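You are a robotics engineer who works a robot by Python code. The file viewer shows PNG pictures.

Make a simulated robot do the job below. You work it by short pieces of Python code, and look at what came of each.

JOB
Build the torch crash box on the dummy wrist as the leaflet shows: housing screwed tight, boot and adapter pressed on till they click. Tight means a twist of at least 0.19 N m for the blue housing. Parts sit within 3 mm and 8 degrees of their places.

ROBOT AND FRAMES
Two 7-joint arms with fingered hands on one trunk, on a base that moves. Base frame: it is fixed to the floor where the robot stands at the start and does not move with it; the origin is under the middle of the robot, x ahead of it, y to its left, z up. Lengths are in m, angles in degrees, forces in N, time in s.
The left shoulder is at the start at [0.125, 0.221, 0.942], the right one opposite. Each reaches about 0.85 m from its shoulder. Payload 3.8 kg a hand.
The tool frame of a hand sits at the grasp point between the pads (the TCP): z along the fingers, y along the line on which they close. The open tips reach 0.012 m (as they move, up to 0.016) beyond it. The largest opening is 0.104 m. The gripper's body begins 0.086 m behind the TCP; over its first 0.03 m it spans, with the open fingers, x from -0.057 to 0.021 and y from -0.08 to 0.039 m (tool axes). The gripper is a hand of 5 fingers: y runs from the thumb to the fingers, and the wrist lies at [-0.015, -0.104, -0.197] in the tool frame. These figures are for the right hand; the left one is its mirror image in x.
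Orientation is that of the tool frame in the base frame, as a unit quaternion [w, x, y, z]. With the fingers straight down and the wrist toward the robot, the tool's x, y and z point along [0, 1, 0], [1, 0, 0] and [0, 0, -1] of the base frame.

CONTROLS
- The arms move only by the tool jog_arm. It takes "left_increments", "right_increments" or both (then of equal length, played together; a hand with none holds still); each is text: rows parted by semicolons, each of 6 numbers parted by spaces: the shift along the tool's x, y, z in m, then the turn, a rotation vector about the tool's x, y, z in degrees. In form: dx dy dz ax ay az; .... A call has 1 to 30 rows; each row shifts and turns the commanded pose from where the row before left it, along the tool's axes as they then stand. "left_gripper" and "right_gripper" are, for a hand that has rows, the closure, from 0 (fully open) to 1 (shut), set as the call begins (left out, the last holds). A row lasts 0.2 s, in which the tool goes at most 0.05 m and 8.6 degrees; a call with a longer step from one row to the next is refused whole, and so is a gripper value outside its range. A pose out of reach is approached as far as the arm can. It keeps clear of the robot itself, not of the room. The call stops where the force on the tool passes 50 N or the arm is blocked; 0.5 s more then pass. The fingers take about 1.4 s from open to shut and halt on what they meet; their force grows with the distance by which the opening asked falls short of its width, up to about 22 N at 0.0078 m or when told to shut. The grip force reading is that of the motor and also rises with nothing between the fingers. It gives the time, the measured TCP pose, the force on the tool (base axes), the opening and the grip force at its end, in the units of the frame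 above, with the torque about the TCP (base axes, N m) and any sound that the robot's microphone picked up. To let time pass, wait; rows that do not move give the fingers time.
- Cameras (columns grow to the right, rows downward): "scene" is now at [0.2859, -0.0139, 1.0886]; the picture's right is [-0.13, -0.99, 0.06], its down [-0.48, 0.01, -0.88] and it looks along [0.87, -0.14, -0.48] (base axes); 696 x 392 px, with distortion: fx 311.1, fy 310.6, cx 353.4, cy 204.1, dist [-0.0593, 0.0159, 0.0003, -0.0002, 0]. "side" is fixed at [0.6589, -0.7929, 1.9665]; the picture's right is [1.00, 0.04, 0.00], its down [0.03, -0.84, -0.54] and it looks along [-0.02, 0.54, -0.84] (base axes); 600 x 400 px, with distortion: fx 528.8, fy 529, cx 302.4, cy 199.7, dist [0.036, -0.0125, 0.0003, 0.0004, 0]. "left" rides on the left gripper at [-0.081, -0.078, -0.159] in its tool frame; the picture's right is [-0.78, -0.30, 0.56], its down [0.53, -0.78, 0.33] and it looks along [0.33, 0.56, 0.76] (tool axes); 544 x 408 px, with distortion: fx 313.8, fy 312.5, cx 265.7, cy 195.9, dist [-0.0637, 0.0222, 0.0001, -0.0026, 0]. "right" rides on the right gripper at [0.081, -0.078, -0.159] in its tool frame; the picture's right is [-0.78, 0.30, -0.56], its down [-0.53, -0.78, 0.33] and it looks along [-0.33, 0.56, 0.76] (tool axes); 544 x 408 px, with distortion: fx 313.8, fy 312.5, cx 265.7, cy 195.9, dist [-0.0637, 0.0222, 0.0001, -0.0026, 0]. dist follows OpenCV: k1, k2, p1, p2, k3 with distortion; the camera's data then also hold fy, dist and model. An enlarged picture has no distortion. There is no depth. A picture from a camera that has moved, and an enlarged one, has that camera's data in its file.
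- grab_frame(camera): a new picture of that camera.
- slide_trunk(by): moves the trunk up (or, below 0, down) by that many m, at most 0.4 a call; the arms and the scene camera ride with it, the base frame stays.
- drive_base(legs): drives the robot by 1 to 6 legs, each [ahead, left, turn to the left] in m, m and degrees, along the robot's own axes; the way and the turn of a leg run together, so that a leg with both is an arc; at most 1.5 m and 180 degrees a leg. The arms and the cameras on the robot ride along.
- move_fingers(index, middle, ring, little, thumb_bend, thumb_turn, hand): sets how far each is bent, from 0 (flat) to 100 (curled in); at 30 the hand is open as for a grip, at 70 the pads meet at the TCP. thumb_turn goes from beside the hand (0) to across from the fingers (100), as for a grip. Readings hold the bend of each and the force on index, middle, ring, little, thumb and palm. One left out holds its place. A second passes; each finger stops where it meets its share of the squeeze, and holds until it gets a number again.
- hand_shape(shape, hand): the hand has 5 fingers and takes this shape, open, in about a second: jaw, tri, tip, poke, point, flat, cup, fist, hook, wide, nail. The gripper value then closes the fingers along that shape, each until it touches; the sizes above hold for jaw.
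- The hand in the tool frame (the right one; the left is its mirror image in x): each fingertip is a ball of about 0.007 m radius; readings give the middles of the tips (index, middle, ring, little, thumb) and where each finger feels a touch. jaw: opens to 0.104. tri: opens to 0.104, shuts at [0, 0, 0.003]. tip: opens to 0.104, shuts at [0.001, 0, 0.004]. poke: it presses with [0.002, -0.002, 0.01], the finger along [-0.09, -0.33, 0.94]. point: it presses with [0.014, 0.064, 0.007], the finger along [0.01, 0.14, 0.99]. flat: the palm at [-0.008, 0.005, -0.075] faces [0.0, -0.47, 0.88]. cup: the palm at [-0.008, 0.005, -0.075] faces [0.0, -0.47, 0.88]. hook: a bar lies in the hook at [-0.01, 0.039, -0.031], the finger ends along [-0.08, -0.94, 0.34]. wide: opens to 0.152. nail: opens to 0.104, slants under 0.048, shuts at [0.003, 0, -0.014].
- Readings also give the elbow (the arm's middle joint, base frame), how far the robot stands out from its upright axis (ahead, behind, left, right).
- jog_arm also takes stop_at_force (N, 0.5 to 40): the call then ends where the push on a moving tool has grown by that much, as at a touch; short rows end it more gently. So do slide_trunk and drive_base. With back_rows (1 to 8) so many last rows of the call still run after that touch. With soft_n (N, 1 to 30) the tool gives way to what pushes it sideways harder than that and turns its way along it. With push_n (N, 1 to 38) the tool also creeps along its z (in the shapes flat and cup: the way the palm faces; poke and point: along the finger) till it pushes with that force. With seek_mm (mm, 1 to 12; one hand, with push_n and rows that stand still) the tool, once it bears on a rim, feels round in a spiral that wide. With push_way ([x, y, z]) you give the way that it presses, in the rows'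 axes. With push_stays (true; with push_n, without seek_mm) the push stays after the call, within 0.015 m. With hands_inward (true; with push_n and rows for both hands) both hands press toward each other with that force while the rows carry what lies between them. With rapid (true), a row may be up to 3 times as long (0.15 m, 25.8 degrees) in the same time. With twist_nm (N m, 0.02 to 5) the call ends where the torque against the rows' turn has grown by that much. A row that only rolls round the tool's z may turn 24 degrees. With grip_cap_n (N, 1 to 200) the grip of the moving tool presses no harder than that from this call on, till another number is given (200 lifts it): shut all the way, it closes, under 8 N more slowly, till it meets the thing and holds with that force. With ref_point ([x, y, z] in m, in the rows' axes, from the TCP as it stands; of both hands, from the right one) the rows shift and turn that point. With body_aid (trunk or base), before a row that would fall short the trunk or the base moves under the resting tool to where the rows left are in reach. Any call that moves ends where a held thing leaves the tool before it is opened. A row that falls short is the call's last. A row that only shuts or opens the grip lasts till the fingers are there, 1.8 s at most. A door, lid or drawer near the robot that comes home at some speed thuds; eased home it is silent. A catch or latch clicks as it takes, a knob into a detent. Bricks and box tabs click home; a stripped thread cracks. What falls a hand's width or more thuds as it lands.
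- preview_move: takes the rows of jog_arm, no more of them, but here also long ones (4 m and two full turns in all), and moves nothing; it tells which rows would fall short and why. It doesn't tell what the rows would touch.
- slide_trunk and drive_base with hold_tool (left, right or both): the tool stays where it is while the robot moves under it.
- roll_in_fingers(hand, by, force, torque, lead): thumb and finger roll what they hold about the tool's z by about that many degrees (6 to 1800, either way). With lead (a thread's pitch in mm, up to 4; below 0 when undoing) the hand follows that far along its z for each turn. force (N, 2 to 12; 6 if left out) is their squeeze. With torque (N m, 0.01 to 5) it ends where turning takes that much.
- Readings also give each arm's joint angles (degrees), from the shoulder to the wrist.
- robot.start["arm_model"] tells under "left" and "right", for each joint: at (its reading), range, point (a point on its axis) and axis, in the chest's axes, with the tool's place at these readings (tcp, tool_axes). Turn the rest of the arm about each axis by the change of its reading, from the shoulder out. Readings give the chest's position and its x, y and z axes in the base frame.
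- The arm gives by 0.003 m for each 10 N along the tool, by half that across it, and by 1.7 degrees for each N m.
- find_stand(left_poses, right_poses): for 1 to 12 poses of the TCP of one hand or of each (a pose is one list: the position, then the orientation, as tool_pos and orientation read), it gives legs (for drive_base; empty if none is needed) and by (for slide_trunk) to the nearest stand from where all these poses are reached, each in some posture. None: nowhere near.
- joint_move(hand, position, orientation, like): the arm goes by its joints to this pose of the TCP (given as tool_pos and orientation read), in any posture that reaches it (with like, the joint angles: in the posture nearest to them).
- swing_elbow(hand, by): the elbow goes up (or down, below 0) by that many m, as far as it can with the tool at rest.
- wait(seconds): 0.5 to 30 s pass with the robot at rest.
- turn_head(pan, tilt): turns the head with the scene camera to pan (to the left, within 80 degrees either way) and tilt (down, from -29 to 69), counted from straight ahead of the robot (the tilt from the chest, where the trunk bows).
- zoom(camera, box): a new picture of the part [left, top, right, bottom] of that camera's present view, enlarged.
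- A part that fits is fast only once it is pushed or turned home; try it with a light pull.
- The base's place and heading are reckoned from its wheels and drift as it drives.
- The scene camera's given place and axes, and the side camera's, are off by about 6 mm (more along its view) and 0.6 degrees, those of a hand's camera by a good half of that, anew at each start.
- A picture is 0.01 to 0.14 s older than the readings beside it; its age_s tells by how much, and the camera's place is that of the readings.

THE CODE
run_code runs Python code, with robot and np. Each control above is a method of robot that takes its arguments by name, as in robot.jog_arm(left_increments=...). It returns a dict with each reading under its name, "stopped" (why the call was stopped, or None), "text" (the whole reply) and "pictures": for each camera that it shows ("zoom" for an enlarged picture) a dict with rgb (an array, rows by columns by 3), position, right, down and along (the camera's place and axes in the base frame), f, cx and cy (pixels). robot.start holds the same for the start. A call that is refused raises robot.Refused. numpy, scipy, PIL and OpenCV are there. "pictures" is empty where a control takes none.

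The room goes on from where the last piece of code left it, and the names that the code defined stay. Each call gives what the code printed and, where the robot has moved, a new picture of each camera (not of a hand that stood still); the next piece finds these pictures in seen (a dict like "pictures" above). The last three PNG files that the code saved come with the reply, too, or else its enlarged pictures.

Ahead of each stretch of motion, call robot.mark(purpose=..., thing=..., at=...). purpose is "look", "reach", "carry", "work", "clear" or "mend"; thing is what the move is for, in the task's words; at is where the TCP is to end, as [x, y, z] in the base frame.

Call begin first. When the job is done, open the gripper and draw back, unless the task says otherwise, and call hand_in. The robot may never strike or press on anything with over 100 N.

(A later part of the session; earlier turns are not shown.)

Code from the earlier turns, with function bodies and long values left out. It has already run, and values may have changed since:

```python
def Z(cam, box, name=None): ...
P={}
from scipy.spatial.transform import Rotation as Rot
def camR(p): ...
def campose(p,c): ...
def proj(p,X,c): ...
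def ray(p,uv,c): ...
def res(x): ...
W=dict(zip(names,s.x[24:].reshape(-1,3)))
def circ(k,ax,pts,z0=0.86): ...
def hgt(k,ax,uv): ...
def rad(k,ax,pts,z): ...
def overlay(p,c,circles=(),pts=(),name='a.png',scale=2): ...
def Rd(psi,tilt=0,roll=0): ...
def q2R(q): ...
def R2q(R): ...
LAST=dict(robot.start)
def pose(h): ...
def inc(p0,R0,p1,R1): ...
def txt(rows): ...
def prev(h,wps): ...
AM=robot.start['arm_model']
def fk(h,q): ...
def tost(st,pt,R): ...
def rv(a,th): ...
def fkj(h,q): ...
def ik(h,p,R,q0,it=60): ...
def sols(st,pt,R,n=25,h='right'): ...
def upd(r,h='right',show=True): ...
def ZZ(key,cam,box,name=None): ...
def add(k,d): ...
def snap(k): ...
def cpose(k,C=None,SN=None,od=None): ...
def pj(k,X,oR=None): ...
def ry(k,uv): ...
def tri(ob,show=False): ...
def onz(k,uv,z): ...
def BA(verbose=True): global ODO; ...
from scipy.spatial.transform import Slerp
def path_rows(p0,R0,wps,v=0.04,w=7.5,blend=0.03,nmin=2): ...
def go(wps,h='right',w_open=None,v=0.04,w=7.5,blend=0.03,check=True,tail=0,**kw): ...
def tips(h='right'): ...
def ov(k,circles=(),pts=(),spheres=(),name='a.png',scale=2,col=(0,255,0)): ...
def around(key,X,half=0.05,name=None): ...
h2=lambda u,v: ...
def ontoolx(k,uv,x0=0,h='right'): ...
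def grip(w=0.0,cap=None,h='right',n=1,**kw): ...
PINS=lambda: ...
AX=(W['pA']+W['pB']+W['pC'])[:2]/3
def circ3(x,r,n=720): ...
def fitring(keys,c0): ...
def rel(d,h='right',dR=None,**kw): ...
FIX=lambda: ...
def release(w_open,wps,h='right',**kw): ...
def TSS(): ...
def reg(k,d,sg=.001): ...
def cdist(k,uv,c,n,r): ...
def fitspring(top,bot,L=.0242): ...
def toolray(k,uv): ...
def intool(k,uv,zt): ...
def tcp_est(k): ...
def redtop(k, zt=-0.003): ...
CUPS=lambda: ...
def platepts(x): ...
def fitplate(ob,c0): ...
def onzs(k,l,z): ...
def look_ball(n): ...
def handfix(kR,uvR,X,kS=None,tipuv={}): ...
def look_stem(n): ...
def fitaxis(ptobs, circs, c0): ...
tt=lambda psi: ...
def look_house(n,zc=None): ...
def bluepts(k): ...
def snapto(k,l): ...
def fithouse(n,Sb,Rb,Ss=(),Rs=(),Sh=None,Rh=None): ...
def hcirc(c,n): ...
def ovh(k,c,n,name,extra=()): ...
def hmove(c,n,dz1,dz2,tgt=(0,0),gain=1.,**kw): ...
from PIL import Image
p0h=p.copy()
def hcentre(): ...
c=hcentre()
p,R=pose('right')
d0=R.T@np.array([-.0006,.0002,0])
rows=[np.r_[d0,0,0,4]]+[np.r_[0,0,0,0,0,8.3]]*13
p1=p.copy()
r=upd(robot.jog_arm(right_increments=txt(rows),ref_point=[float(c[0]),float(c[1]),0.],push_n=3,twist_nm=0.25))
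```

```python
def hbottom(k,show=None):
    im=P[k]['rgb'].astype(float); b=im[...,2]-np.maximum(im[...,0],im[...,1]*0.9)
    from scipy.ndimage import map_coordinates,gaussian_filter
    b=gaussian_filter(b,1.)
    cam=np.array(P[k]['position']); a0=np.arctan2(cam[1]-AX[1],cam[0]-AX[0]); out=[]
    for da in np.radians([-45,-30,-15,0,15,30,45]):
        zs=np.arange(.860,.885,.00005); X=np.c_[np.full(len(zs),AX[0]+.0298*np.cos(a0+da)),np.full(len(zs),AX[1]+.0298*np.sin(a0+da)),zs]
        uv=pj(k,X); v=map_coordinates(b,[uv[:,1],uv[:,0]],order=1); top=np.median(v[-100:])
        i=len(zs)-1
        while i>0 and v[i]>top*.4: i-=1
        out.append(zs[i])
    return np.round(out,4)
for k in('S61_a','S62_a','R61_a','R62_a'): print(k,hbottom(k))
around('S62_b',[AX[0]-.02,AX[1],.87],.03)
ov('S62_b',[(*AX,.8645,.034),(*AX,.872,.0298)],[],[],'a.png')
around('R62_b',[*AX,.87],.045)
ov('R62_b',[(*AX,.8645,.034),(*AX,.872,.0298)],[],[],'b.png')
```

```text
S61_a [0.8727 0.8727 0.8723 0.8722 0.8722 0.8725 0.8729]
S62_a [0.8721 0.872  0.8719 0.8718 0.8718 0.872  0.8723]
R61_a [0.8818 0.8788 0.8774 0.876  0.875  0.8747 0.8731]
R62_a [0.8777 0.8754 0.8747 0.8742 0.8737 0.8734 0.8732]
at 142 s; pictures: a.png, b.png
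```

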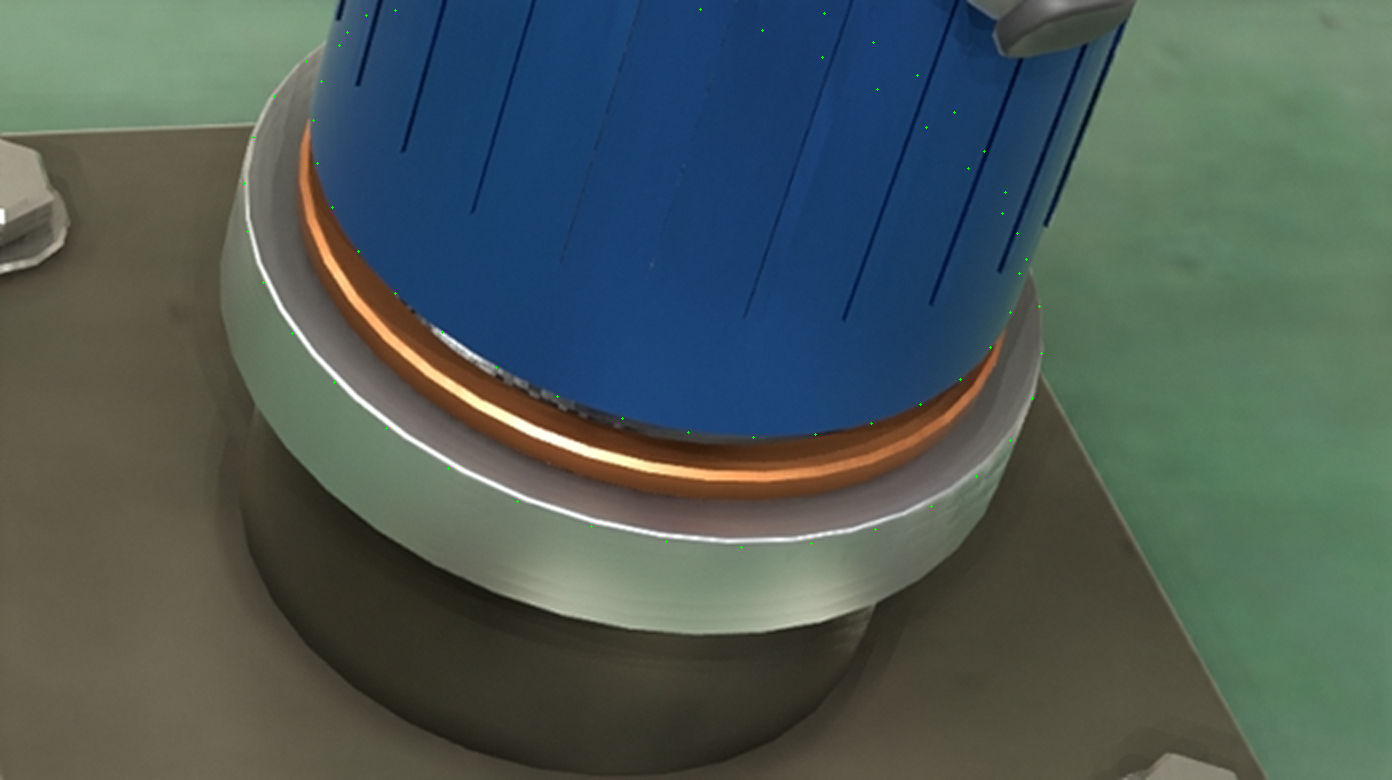

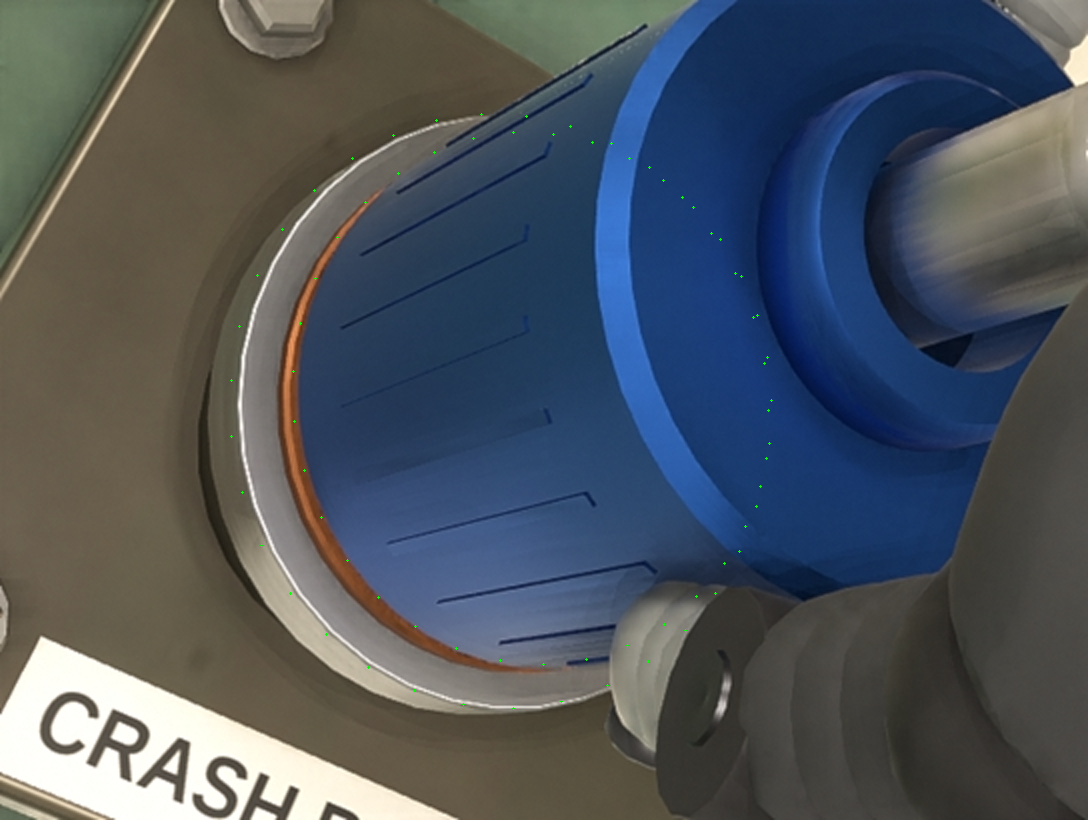

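```python
def psi_now():
    R=pose('right')[1]; return np.degrees(np.arctan2(R[1,1],R[0,1]))
def swing_back(to=140,shift=(0,0,0),w_open=.074):
    p,R=pose('right'); a=to-psi_now(); rows=[np.zeros(6)]
    if np.linalg.norm(shift)>0: rows.append(np.r_[R.T@np.array(shift,float),0,0,-8]); a-=8
    n=int(np.ceil(a/22.5)); rows+=[np.r_[0,0,0,0,0,-a/n]]*n
    t=robot.preview_move(right_increments=txt(rows))['text']
    if not t.startswith('every'): print(t); raise RuntimeError
    return upd(robot.jog_arm(right_increments=txt(rows),right_gripper=float(1-w_open/.104)))
def stroke(to=3,step=15,tw=.25,cap=14,push=3):
    a=psi_now()-to; n=int(np.ceil(a/step)); rows=[np.zeros(6)]+[np.r_[0,0,0,0,0,a/n]]*n
    t=robot.preview_move(right_increments=txt(rows))['text']
    if not t.startswith('every'): print(t); raise RuntimeError
    kw=dict(push_n=push) if push else {}
    return upd(robot.jog_arm(right_increments=txt(rows),right_gripper=1.0,grip_cap_n=cap,twist_nm=tw,**kw))
robot.mark(purpose='work',thing='blue housing',at=[0.618,-0.1865,0.929])
swing_back(140,(-.0006,-.0006,.0005))
around('S63_a',[AX[0]-.02,AX[1],.87],.035); print(hbottom('S63_a'))
stroke(3)
print(LAST['right_fingertips'])
around('S63_b',[AX[0]-.02,AX[1],.87],.035); print(hbottom('S63_b'))
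```

```text
stopped: None | psi 140.1 zaxis [-0.002 -0.014 -1.   ] | {'clock': 146.3, 'tool_pos': [0.6211, -0.1863, 0.9293], 'force': [0.0, -0.9, -0.1], 'torque': [0.03, 0.01, 0.01], 'grip_width': 0.0757, 'gripper_force': 0.1, 'finger forces': [0.0, 0.0, 0.1, 0.1, 0.0, 0.1], 'elbow': [0.5439, -0.4565, 0.9462], 'joint angles': [105.7, 68.5, -48.9, 102.0, 134.1, -112.0, -62.0]}
   TEXT: ["right joints allow a turn about the tool's z of: [140.0, -10.0]"]
[0.8721 0.872  0.872  0.8719 0.8718 0.8719 0.8721]
stopped: None | psi 3.0 zaxis [-0.003 -0.006 -1.   ] | {'clock': 150.8, 'tool_pos': [0.6185, -0.1874, 0.9267], 'force': [-3.6, -4.1, 1.8], 'torque': [0.01, 0.07, 0.08], 'grip_width': 0.0514, 'gripper_force': 14.0, 'finger forces': [4.6, 5.7, 0.0, 0.0, 14.3, 0.0], 'elbow': [0.5152, -0.4874, 0.9539], 'joint angles': [105.5, 76.1, -39.3, 138.2, 82.4, -113.8, 73.2]}
   TEXT: ["right joints allow a turn about the tool's z of: [0.0, -150.0]"]
[[0.0085, 0.0328, 0.0047], [-0.0086, 0.032, 0.0038], [-0.0248, -0.0057, -0.0655], [-0.0368, -0.0052, -0.0705], [-0.0018, -0.035, 0.0028]]
[0.8716 0.8716 0.8715 0.8713 0.8714 0.8715 0.8715]
at 151 s; pictures: scene, right, side, 652_zoom.png, 656_zoom.png
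```

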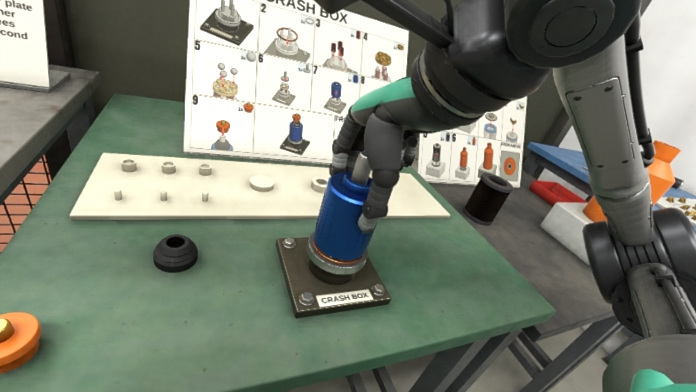

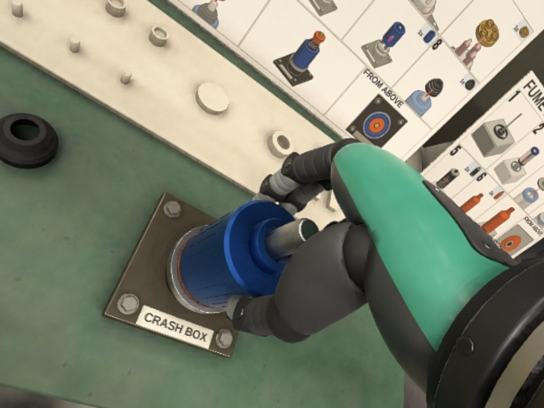

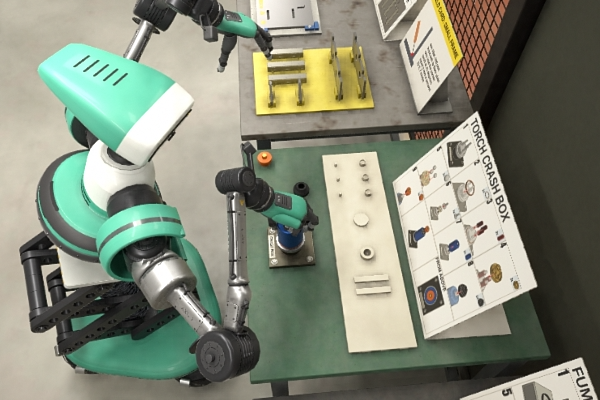

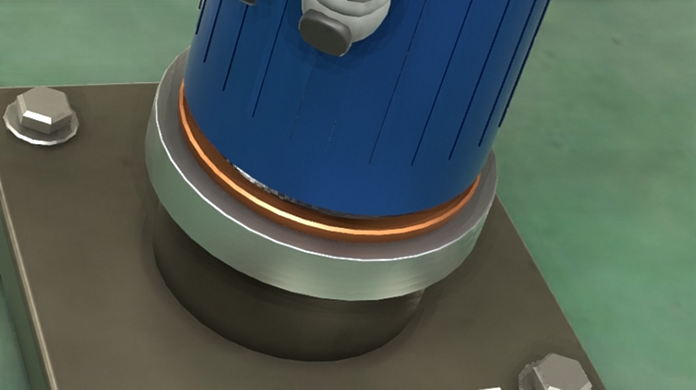

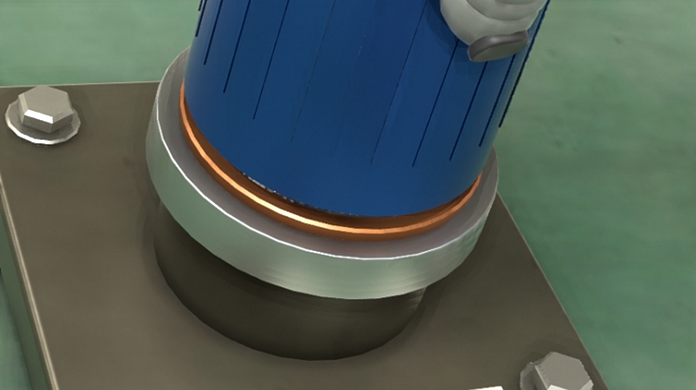

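```python
def hb(k):
    around(k,[AX[0]-.02,AX[1],.87],.035); v=hbottom(k); print('   bottom',np.round(np.median(v),5)); return np.median(v)
def cycle(k,step=15,tw=.2,cap=9,push=3):
    F=np.array(LAST['right_force']); p=pose('right')[0]
    sh=np.r_[np.clip(F[:2]*.0002,-.001,.001),np.clip(.9285-p[2],0,.002)]
    swing_back(140,sh); r=stroke(4,step=step,tw=tw,cap=cap,push=push)
    return r,hb(k)
for i in range(3):
    r,z=cycle(f'S64_{i}')
    if r['stopped'] or z<.8690: break
```

```text
stopped: None | psi 140.2 zaxis [ 0.003 -0.007 -1.   ] | {'clock': 153.8, 'tool_pos': [0.6188, -0.1854, 0.927], 'force': [-0.4, 0.0, -0.5], 'torque': [0.0, -0.01, 0.01], 'grip_width': 0.0738, 'gripper_force': 0.1, 'finger forces': [0.0, 0.0, 0.1, 0.0, 0.0, 0.0], 'elbow': [0.5464, -0.4554, 0.9329], 'joint angles': [100.4, 67.1, -42.1, 102.6, 132.5, -113.3, -60.5]}
   TEXT: ["right joints allow a turn about the tool's z of: [140.0, -10.0]"]
stopped: None | psi 3.6 zaxis [-0.003 -0.009 -1.   ] | {'clock': 157.9, 'tool_pos': [0.6187, -0.1865, 0.9251], 'force': [-3.2, -1.0, 0.8], 'torque': [0.01, 0.02, 0.07], 'grip_width': 0.0523, 'gripper_force': 8.9, 'finger forces': [2.7, 3.0, 0.0, 0.1, 9.1, 0.0], 'elbow': [0.518, -0.484, 0.9456], 'joint angles': [99.9, 74.7, -33.1, 138.4, 81.4, -115.4, 72.1]}
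   TEXT: ["right joints allow a turn about the tool's z of: [0.0, -150.0]"]
   bottom 0.8709
stopped: None | psi 140.6 zaxis [-0.006 -0.007 -1.   ] | {'clock': 160.9, 'tool_pos': [0.6167, -0.1872, 0.9287], 'force': [-0.4, 0.4, -0.5], 'torque': [0.02, -0.02, -0.03], 'grip_width': 0.0737, 'gripper_force': 0.0, 'finger forces': [0.0, 0.0, 0.0, 0.0, 0.1, 0.0], 'elbow': [0.5522, -0.4465, 0.9219], 'joint angles': [97.1, 65.0, -37.0, 102.4, 131.8, -115.4, -58.7]}
   TEXT: ["right joints allow a turn about the tool's z of: [140.0, -10.0]"]
stopped: None | psi 3.6 zaxis [-0.003 -0.009 -1.   ] | {'clock': 164.8, 'tool_pos': [0.618, -0.1856, 0.925], 'force': [-0.4, 1.1, 1.1], 'torque': [-0.02, 0.03, 0.04], 'grip_width': 0.0525, 'gripper_force': 9.0, 'finger forces': [4.1, 4.4, 0.0, 0.0, 8.4, 0.1], 'elbow': [0.5219, -0.4819, 0.9405], 'joint angles': [100.8, 74.1, -33.2, 138.2, 81.7, -116.2, 72.3]}
   TEXT: ["right joints allow a turn about the tool's z of: [0.0, -150.0]"]
   bottom 0.8704
stopped: None | psi 140.1 zaxis [-0.006 -0.011 -1.   ] | {'clock': 167.9, 'tool_pos': [0.6187, -0.1838, 0.9283], 'force': [0.2, 0.3, -0.4], 'torque': [-0.01, 0.0, 0.0], 'grip_width': 0.0754, 'gripper_force': 0.1, 'finger forces': [0.0, 0.0, 0.0, 0.0, 0.0, 0.1], 'elbow': [0.5519, -0.4421, 0.919], 'joint angles': [96.2, 64.3, -35.6, 102.5, 131.2, -115.7, -57.7]}
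   TEXT: ["right joints allow a turn about the tool's z of: [140.0, -10.0]"]
stopped: None | psi 3.8 zaxis [-0.001 -0.01  -1.   ] | {'clock': 172.3, 'tool_pos': [0.619, -0.1859, 0.9249], 'force': [1.3, -1.9, 0.7], 'torque': [-0.03, -0.02, 0.03], 'grip_width': 0.0517, 'gripper_force': 8.5, 'finger forces': [4.7, 5.2, 0.0, 0.0, 8.1, 0.0], 'elbow': [0.5235, -0.4796, 0.944], 'joint angles': [100.3, 73.9, -32.6, 138.2, 81.4, -116.2, 72.0]}
   TEXT: ["right joints allow a turn about the tool's z of: [0.0, -150.0]"]
   bottom 0.8698
at 172 s; pictures: scene, side, 663_zoom.png, 669_zoom.png, 675_zoom.png
```

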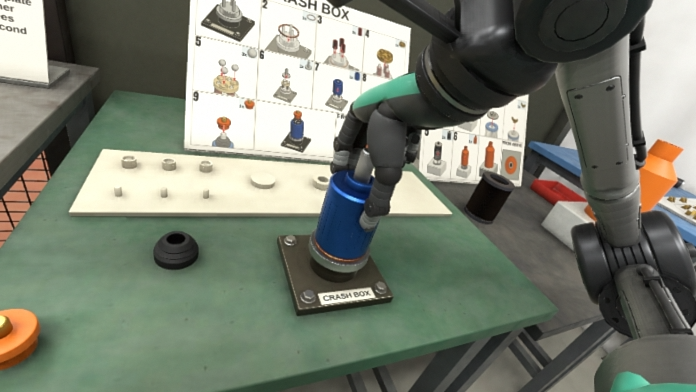

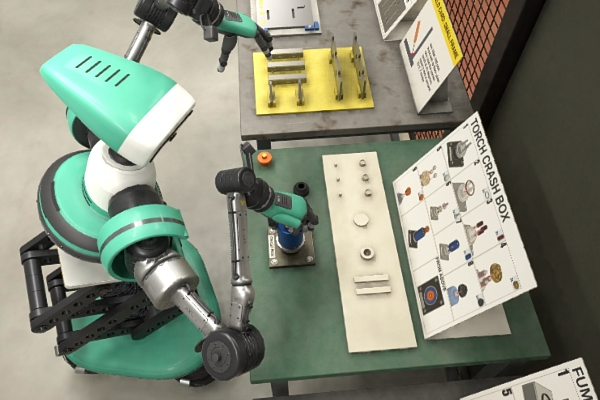

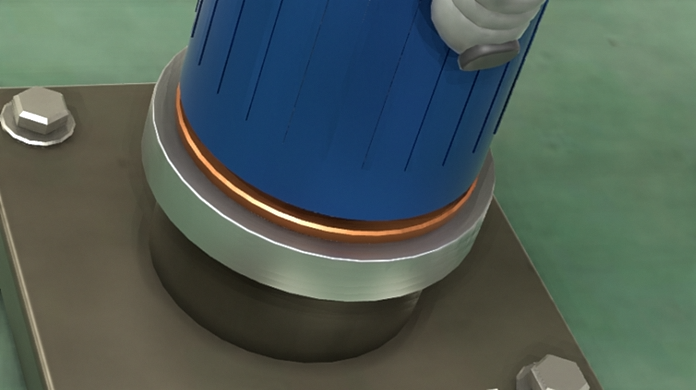

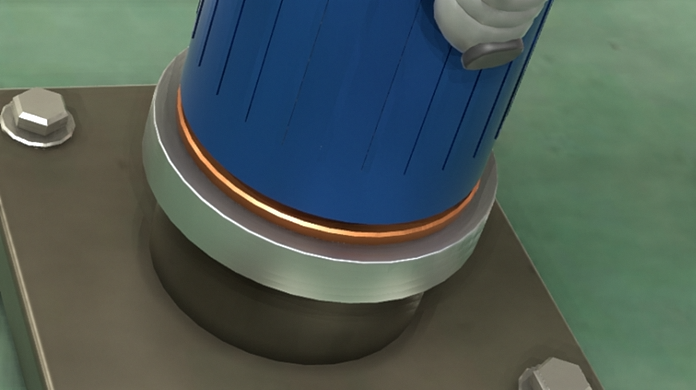

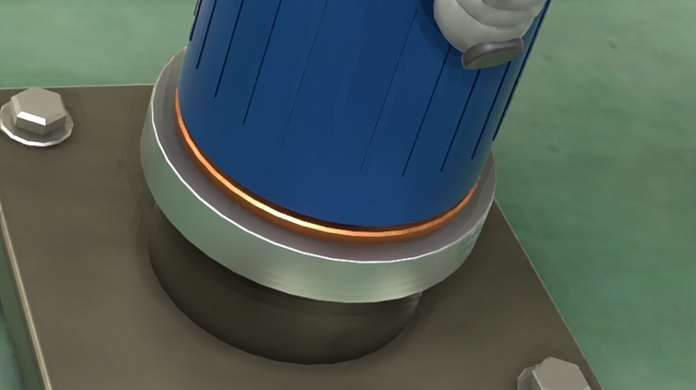

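```python
for i in range(3):
    r,z=cycle(f'S65_{i}')
    if r['stopped'] or z<.8683 or LAST['right_elbow'][2]<.92: break
around('S65_z',[AX[0]-.028,AX[1]+.008,.867],.02)
```

```text
stopped: None | psi 140.2 zaxis [-0.005 -0.009 -1.   ] | {'clock': 176.1, 'tool_pos': [0.6181, -0.1871, 0.9283], 'force': [0.2, -0.1, 0.1], 'torque': [-0.03, 0.0, 0.01], 'grip_width': 0.0753, 'gripper_force': 0.0, 'finger forces': [0.1, 0.0, 0.1, 0.1, 0.1, 0.0], 'elbow': [0.5537, -0.4446, 0.9216], 'joint angles': [96.7, 65.1, -36.4, 102.7, 131.8, -115.4, -58.2]}
   TEXT: ["right joints allow a turn about the tool's z of: [140.0, -10.0]"]
stopped: None | psi 3.8 zaxis [-0.001 -0.007 -1.   ] | {'clock': 180.4, 'tool_pos': [0.6178, -0.1873, 0.9263], 'force': [1.3, 4.0, 3.3], 'torque': [0.01, 0.0, 0.08], 'grip_width': 0.0523, 'gripper_force': 9.1, 'finger forces': [4.7, 6.1, 0.1, 0.0, 8.6, 0.1], 'elbow': [0.5205, -0.48, 0.9416], 'joint angles': [99.2, 73.9, -31.4, 138.4, 81.6, -116.2, 72.0]}
   TEXT: ["right joints allow a turn about the tool's z of: [0.0, -150.0]"]
   bottom 0.8693
stopped: None | psi 140.6 zaxis [-0.005 -0.009 -1.   ] | {'clock': 183.5, 'tool_pos': [0.6178, -0.1872, 0.9268], 'force': [-0.3, -0.5, -0.4], 'torque': [-0.02, 0.0, 0.0], 'grip_width': 0.0732, 'gripper_force': 0.1, 'finger forces': [0.0, 0.0, 0.0, 0.0, 0.1, 0.0], 'elbow': [0.5522, -0.4446, 0.9252], 'joint angles': [96.2, 65.0, -36.6, 102.8, 131.5, -115.1, -58.8]}
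   TEXT: ["right joints allow a turn about the tool's z of: [140.0, -10.0]"]
stopped: None | psi 3.4 zaxis [ 0.002 -0.007 -1.   ] | {'clock': 187.4, 'tool_pos': [0.6184, -0.1859, 0.925], 'force': [2.6, -0.7, 2.3], 'torque': [-0.03, 0.07, 0.03], 'grip_width': 0.0523, 'gripper_force': 9.2, 'finger forces': [4.9, 5.4, 0.0, 0.1, 7.4, 0.0], 'elbow': [0.5234, -0.484, 0.9441], 'joint angles': [98.6, 73.9, -31.7, 138.8, 80.8, -116.1, 72.4]}
   TEXT: ["right joints allow a turn about the tool's z of: [0.0, -150.0]"]
   bottom 0.8688
stopped: None | psi 140.2 zaxis [-0.001 -0.007 -1.   ] | {'clock': 190.3, 'tool_pos': [0.6179, -0.1859, 0.9253], 'force': [-0.2, -0.2, -0.3], 'torque': [0.01, 0.01, 0.01], 'grip_width': 0.0745, 'gripper_force': 0.1, 'finger forces': [0.0, 0.0, 0.0, 0.0, 0.0, 0.1], 'elbow': [0.5514, -0.4464, 0.9212], 'joint angles': [95.0, 64.9, -35.5, 103.0, 131.0, -115.1, -58.7]}
   TEXT: ["right joints allow a turn about the tool's z of: [140.0, -10.0]"]
stopped: None | psi 4.2 zaxis [ 0.002 -0.01  -1.   ] | {'clock': 194.4, 'tool_pos': [0.619, -0.1856, 0.9245], 'force': [2.9, 0.7, 1.8], 'torque': [0.02, -0.02, 0.14], 'grip_width': 0.0526, 'gripper_force': 9.3, 'finger forces': [5.3, 5.2, 0.1, 0.0, 7.4, 0.0], 'elbow': [0.5192, -0.479, 0.9389], 'joint angles': [97.0, 73.7, -30.5, 138.8, 80.4, -116.0, 71.6]}
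   TEXT: ["right joints allow a turn about the tool's z of: [0.0, -150.0]"]
   bottom 0.8685
at 194 s; pictures: scene, side, 688_zoom.png, 694_zoom.png, 696_zoom.png
```

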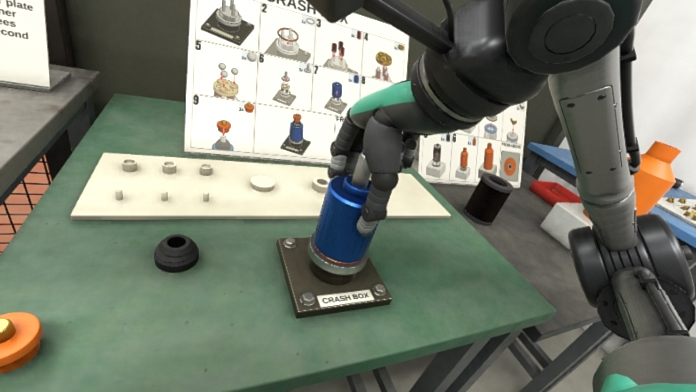

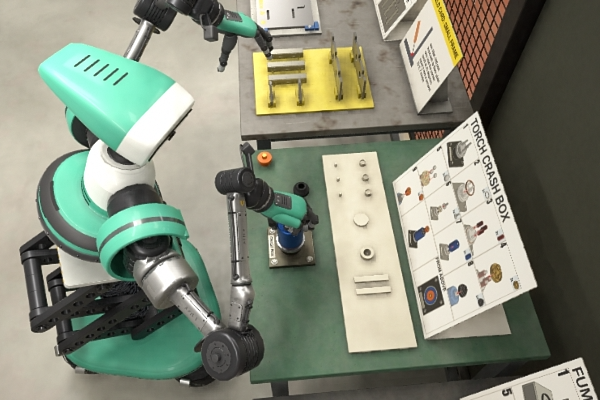

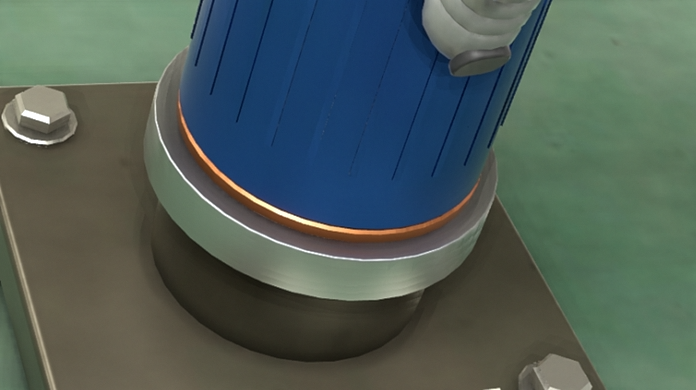

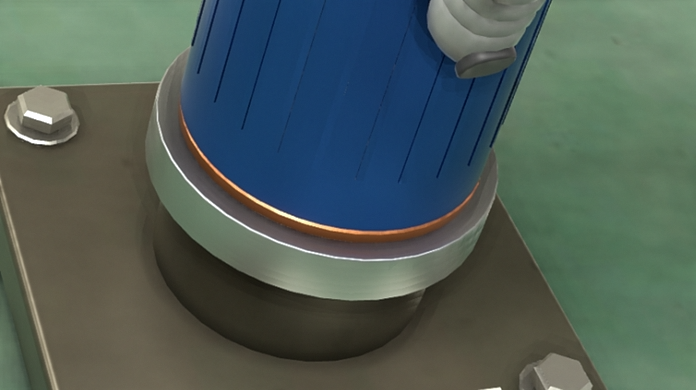

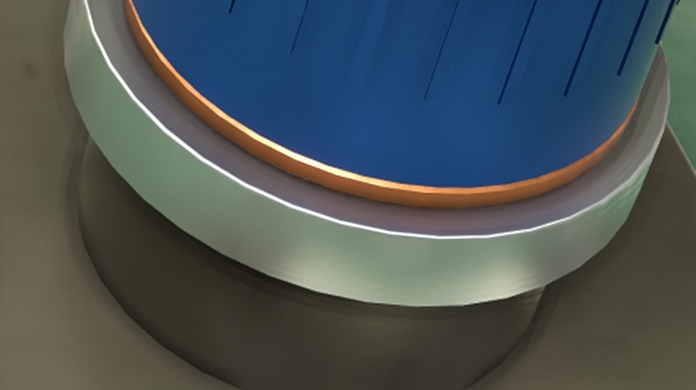

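```python
F=np.array(LAST['right_force']); p=pose('right')[0]
robot.mark(purpose='work',thing='blue housing',at=[0.618,-0.1862,0.925])
swing_back(92,np.r_[np.clip(F[:2]*.0002,-.001,.001),.0015])
r=stroke(6,step=3,tw=.25,cap=13,push=2)
hb('S66_a')
```

```text
stopped: None | psi 91.9 zaxis [ 0.   -0.01 -1.  ] | {'clock': 196.9, 'tool_pos': [0.6184, -0.1862, 0.9255], 'force': [0.4, 0.3, 0.4], 'torque': [-0.05, 0.02, 0.0], 'grip_width': 0.0757, 'gripper_force': 0.1, 'finger forces': [0.0, 0.0, 0.0, 0.0, 0.1, 0.0], 'elbow': [0.4757, -0.5188, 0.9533], 'joint angles': [86.0, 86.3, -28.8, 118.8, 124.0, -87.6, -26.7]}
   TEXT: ["right joints allow a turn about the tool's z of: [90.0, -60.0]"]
stopped: stopped in row 6 (right hand): the torque grew by the amount asked; the commanded pose is now the measured one | psi 80.8 zaxis [-0.003 -0.008 -1.   ] | {'clock': 200.5, 'tool_pos': [0.6188, -0.1855, 0.9244], 'force': [0.6, 0.9, 0.6], 'torque': [0.03, 0.0, 0.18], 'grip_width': 0.0505, 'gripper_force': 12.7, 'finger forces': [8.3, 6.9, 0.0, 0.0, 12.6, 0.0], 'elbow': [0.4559, -0.5283, 0.9635], 'joint angles': [85.4, 90.7, -28.3, 122.7, 121.0, -82.6, -16.7]}
   TEXT: ["right joints allow a turn about the tool's z of: [80.0, -70.0]", 'stopped in row 6 (right hand): the torque grew by the amount asked; the commanded pose is now the measured one']
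   bottom 0.8684
at 201 s; pictures: scene, right, side, 703_zoom.png
```

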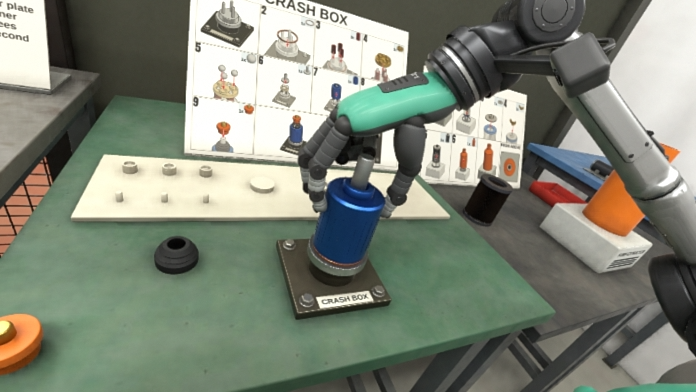

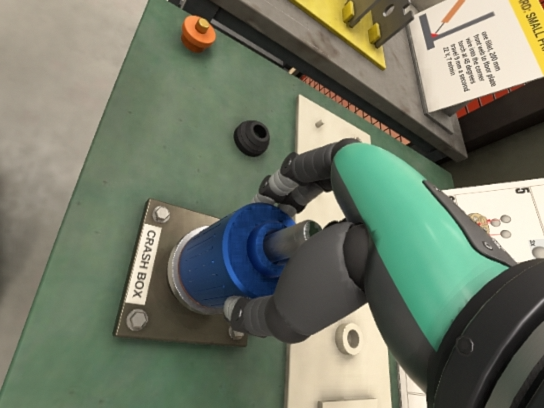

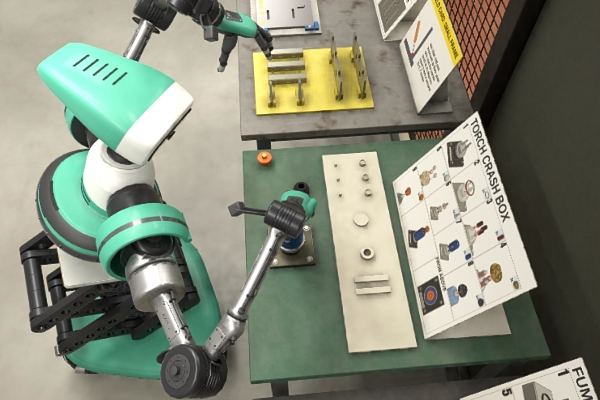

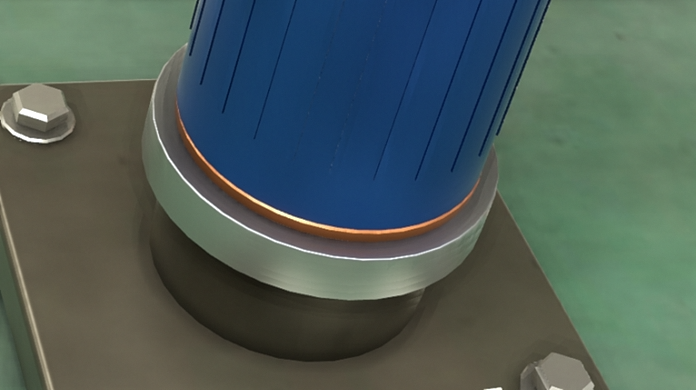

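```python
rows=[np.r_[0,0,0,0,0,1.]]*4+[np.zeros(6)]*3
r=upd(robot.jog_arm(right_increments=txt(rows),twist_nm=.14))
print([l for l in r['text'].split('\n') if 'right' in l and ('torque' in l or 'force' in l)])
hb('S67_a')
```

```text
stopped: None | psi 77.1 zaxis [ 0.005 -0.011 -1.   ] | {'clock': 202.4, 'tool_pos': [0.6186, -0.1857, 0.9246], 'force': [1.7, 3.6, 0.8], 'torque': [0.03, -0.03, 0.31], 'grip_width': 0.0503, 'gripper_force': 13.5, 'finger forces': [8.5, 7.6, 0.1, 0.0, 12.1, 0.1], 'elbow': [0.4498, -0.5324, 0.9651], 'joint angles': [85.5, 92.4, -28.1, 124.3, 119.8, -81.0, -13.3]}
   TEXT: ["right joints allow a turn about the tool's z of: [70.0, -80.0]"]
['right_force: [1.7, 3.6, 0.8]', 'right_mean force: [2.05, 2.8, -0.01]', 'right_torque: [0.03, -0.03, 0.31]', 'right_gripper_force: 13.5', 'right_finger forces: [8.5, 7.6, 0.1, 0.0, 12.1, 0.1]']
   bottom 0.8684
at 202 s; pictures: scene, right, side, 707_zoom.png
```

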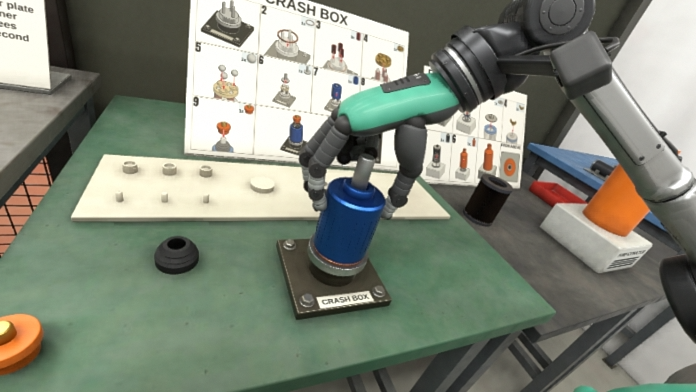

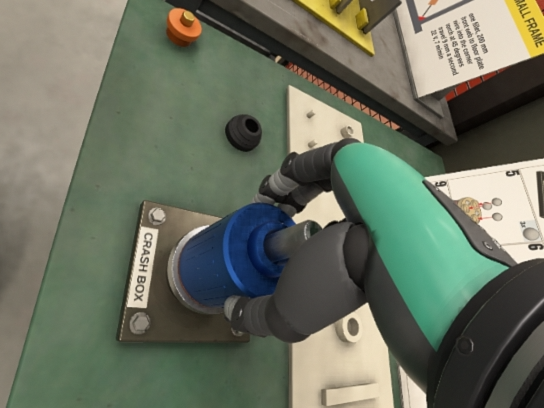

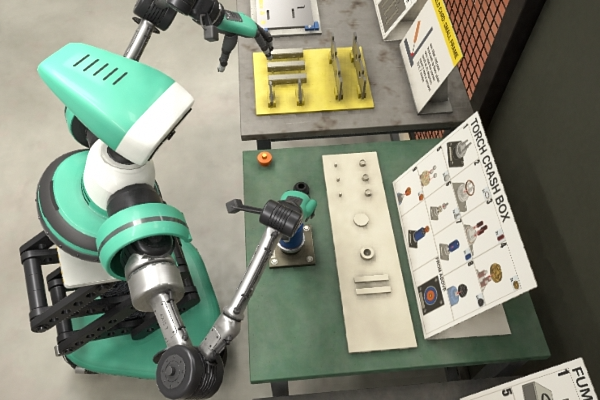

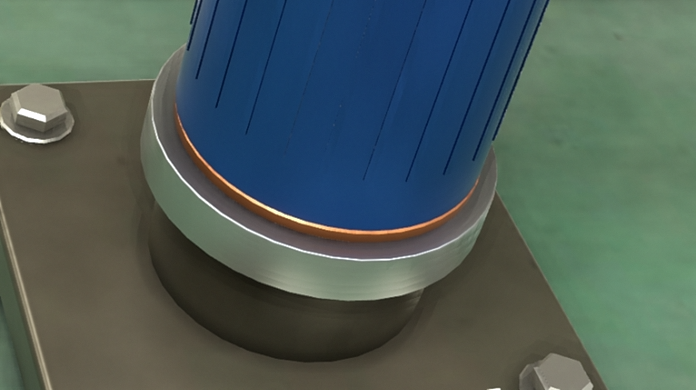

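```python
around('S68_b',W['boot']-[0,0,.01],.035); ov('S68_b',[(*W['boot'],.0125),(*W['boot'],.0086),(*W['boot'][:2],.829,.021),(*W['boot'][:2],.820,.021)],[],[],'a.png')
around('R68_b',W['boot']-[0,0,.01],.035); ov('R68_b',[(*W['boot'],.0125),(*W['boot'],.0086),(*W['boot'][:2],.829,.021),(*W['boot'][:2],.820,.021)],[],[],'b.png')
around('S68_c',[*AX,.96],.035); ov('S68_c',[(*AX,.978,.008),(*AX,.947,.015),(*AX,.947,.0105),(*AX,.9373,.0298)],[],[],'c.png')
```

```text
at 202 s; pictures: a.png, b.png, c.png
```

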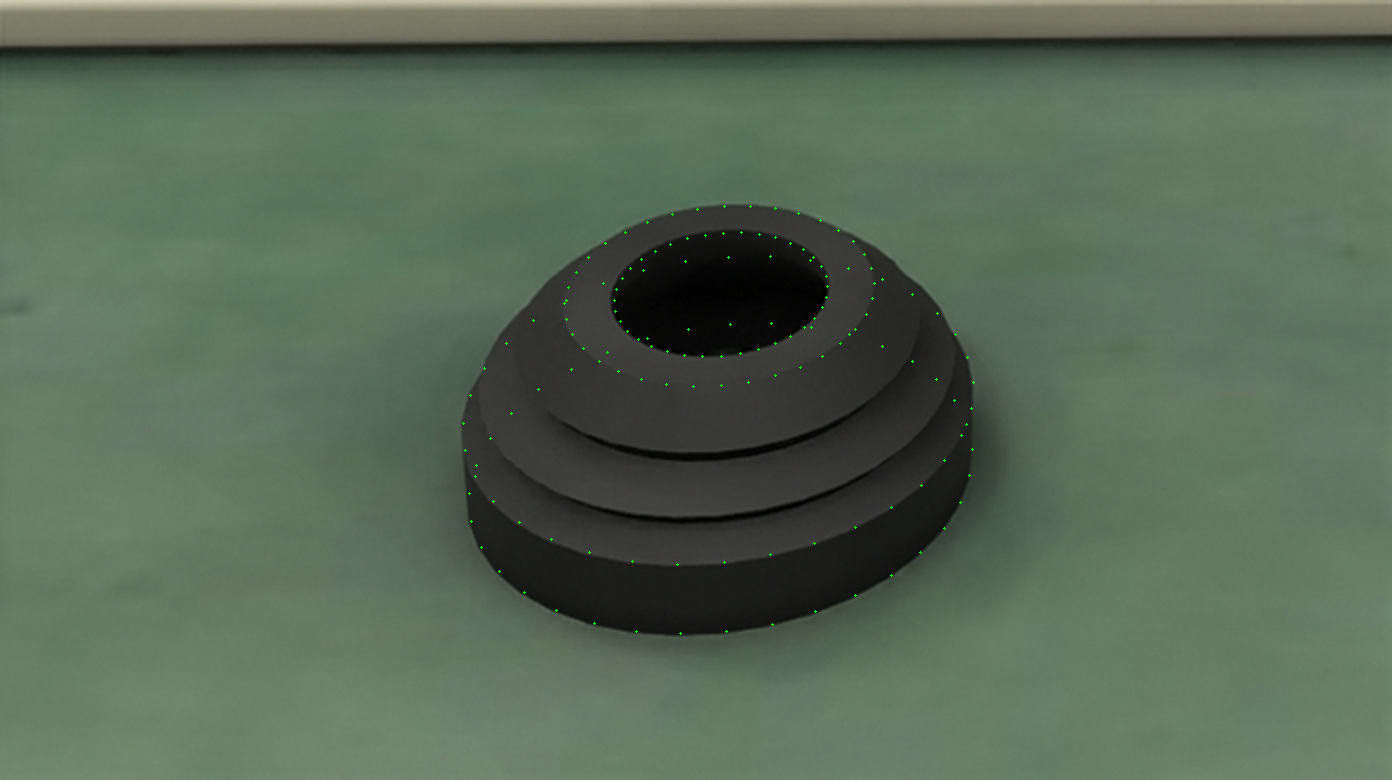

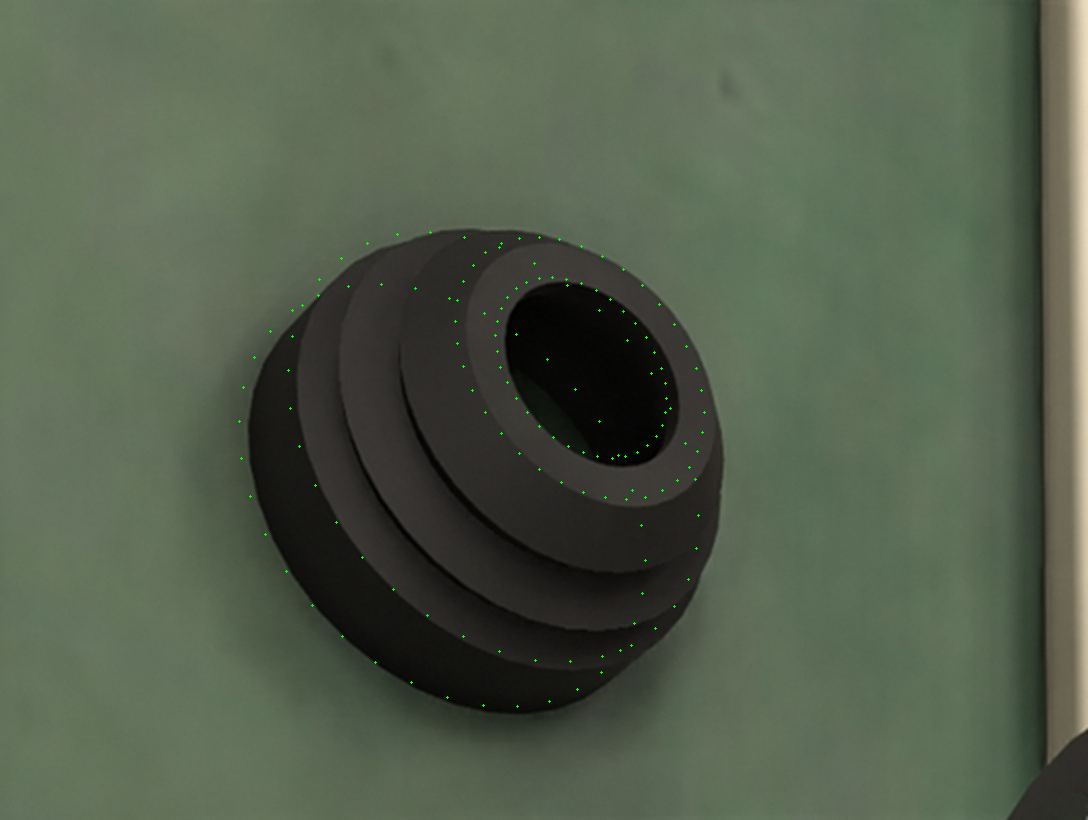

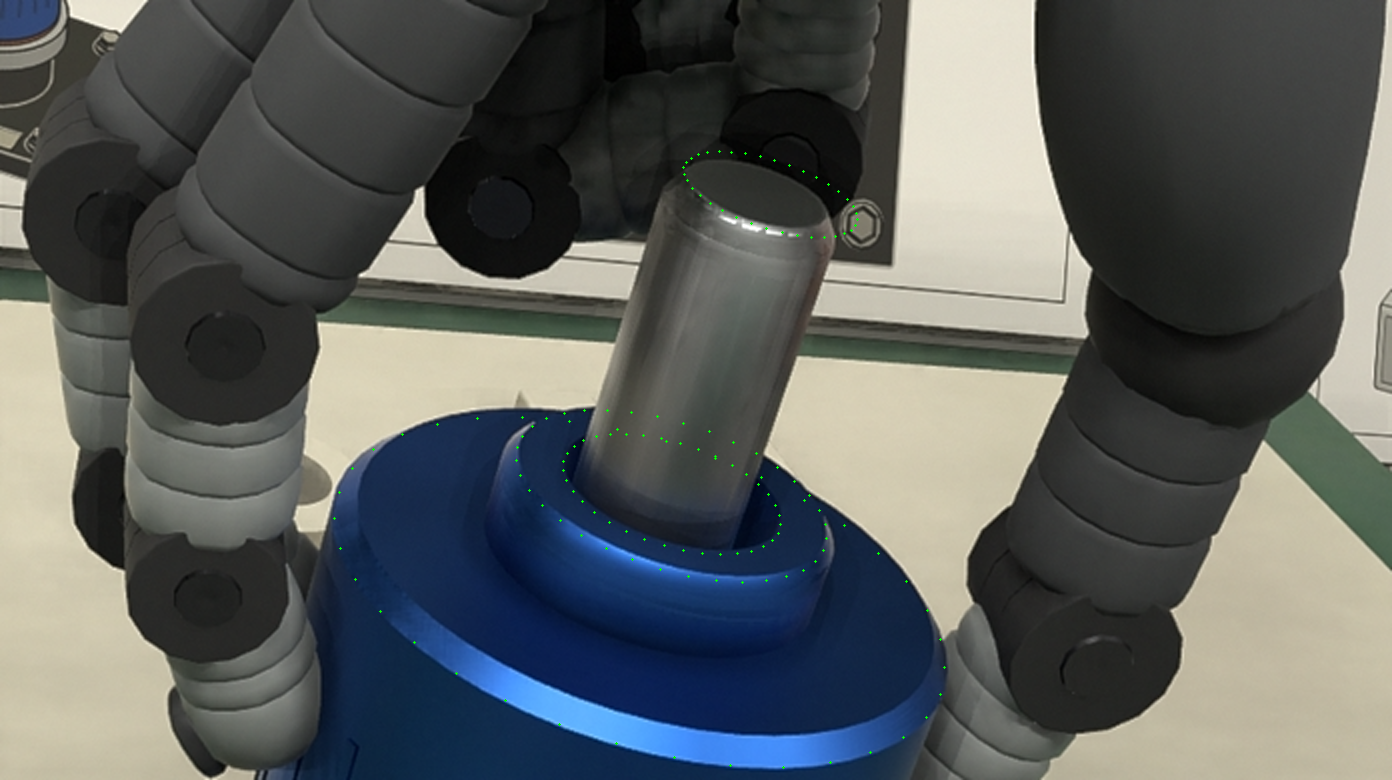

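```python
def chest():
    return np.array(LAST['chest position']),np.array(LAST['chest axes']).T
def segd(a,b,c,d):
    t=np.linspace(0,1,40)[:,None]; A=a+(b-a)*t; C=c+(d-c)*t
    return np.min(np.linalg.norm(A[:,None]-C[None],axis=-1))
def clear(pts,top=.98):
    sh,el,wr=pts[1],pts[3],pts[5]; o=[]
    for (a,b,rr) in ((sh,el,.045),(el,el,.06),(el,wr,.027),(wr,wr,.05)):
        o.append(min(segd(a,b,np.r_[AX,.83],np.r_[AX,.935])-.032,segd(a,b,np.r_[AX,.94],np.r_[AX,top])-.018)-rr)
    return np.round(np.array(o)*1000).astype(int)
def follow(h,wps,q0=None,n=8):
    cp,ch=chest(); q=np.array(q0 if q0 is not None else LAST[h+'_joint angles'],float); p,R=fk(h,q)[:2]; p=ch@p+cp; R=ch@R; out=[]
    for p1,R1 in wps:
        sl=Slerp([0,1],Rot.from_matrix(np.array([R,R1])))
        for t in np.linspace(0,1,n+1)[1:]:
            q2,pts=ik(h,ch.T@(p+(p1-p)*t-cp),ch.T@sl(t).as_matrix(),q)
            if q2 is None: return out,None
            q=q2; out.append(pts@ch.T+cp)
        p,R=p1,R1
    return out,q
cp,ch=chest(); pts=fk('right',LAST['right_joint angles'])[2]@ch.T+cp; print(np.round(pts,3)); print(AM['right']['range'])
p,R=pose('right')
for nm,X in(('boot',np.r_[W['boot'][:2],.8325]),('adap',np.r_[W['adap'][:2],.84])):
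  for psi in (10,25,40,55,70,85):
    wps=[(p+[0,0,.08],R),(X+[0,0,.10],Rd(psi)),(X,Rd(psi))]
    o,q=follow('right',wps)
    t=robot.preview_move(right_increments=txt([inc(*a,*b) for a,b in zip([(p,R)]+wps[:-1],wps)]))['text']
    print(nm,psi,t[:60].replace('\n',' '),'| elbow',np.round(o[-1][3],3),'wr',np.round(o[-1][5],3),clear(o[-1]),None if q is None else np.round(q))
```

```text
[[ 0.285 -0.21   0.945]
 [ 0.314 -0.273  0.945]
 [ 0.348 -0.354  0.947]
 [ 0.45  -0.532  0.967]
 [ 0.515 -0.466  1.024]
 [ 0.607 -0.288  1.124]
 [ 0.615 -0.257  1.079]]
[[-66.0, 170.0], [-23.0, 147.0], [-147.0, 147.0], [2.0, 144.0], [-164.0, 164.0], [-115.0, 115.0], [-172.0, 172.0]]
boot 10 every row is in reach right fingertips at the last pose, as  | elbow [ 0.594 -0.361  0.933] wr [ 0.536 -0.052  1.03 ] [97 85 10 97] [ 107.   48.  -68.  128.   59. -107.   84.]
boot 25 every row is in reach right fingertips at the last pose, as  | elbow [ 0.584 -0.382  0.911] wr [ 0.548 -0.077  1.03 ] [117 106  11  71] [100.  52. -59. 130.  60. -99.  68.]
boot 40 every row is in reach right fingertips at the last pose, as  | elbow [ 0.574 -0.402  0.903] wr [ 0.566 -0.098  1.03 ] [135 127   5  46] [ 95.  55. -54. 130.  65. -90.  51.]
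boot 55 every row is in reach right fingertips at the last pose, as  | elbow [ 0.567 -0.413  0.896] wr [ 0.589 -0.113  1.03 ] [146 140  -8  25] [ 91.  57. -50. 127.  72. -83.  33.]
boot 70 every row is in reach right fingertips at the last pose, as  | elbow [ 0.564 -0.415  0.888] wr [ 0.615 -0.123  1.03 ] [148 143 -23  13] [ 88.  57. -46. 124.  81. -80.  15.]
boot 85 every row is in reach right fingertips at the last pose, as  | elbow [ 0.566 -0.408  0.879] wr [ 0.642 -0.125  1.03 ] [142 135 -29  15] [ 86.  55. -43. 118.  89. -81.  -4.]
adap 10 every row is in reach right fingertips at the last pose, as  | elbow [ 0.6   -0.244  1.002] wr [0.434 0.039 1.037] [  0 -15   6 225] [ 125.   24.  -82.  124.   70. -109.  108.]
adap 25 every row is in reach right fingertips at the last pose, as  | elbow [ 0.607 -0.261  0.952] wr [0.446 0.014 1.037] [  0 -15  -3 200] [ 113.   28.  -72.  127.   62. -108.   90.]
adap 40 every row is in reach right fingertips at the last pose, as  | elbow [ 0.607 -0.286  0.937] wr [ 0.464 -0.007  1.037] [ 23   8   2 175] [109.  33. -69. 130.  63. -99.  74.]
adap 55 every row is in reach right fingertips at the last pose, as  | elbow [ 0.604 -0.307  0.92 ] wr [ 0.487 -0.023  1.037] [ 44  29   4 149] [105.  37. -64. 130.  66. -91.  57.]
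adap 70 every row is in reach right fingertips at the last pose, as  | elbow [ 0.601 -0.32   0.904] wr [ 0.513 -0.032  1.037] [ 57  42   0 127] [101.  39. -60. 128.  71. -85.  39.]
adap 85 every row is in reach right fingertips at the last pose, as  | elbow [ 0.598 -0.323  0.891] wr [ 0.54  -0.034  1.037] [ 61  46 -10 112] [ 97.  39. -56. 125.  79. -82.  20.]
at 202 s; pictures: scene, side
```

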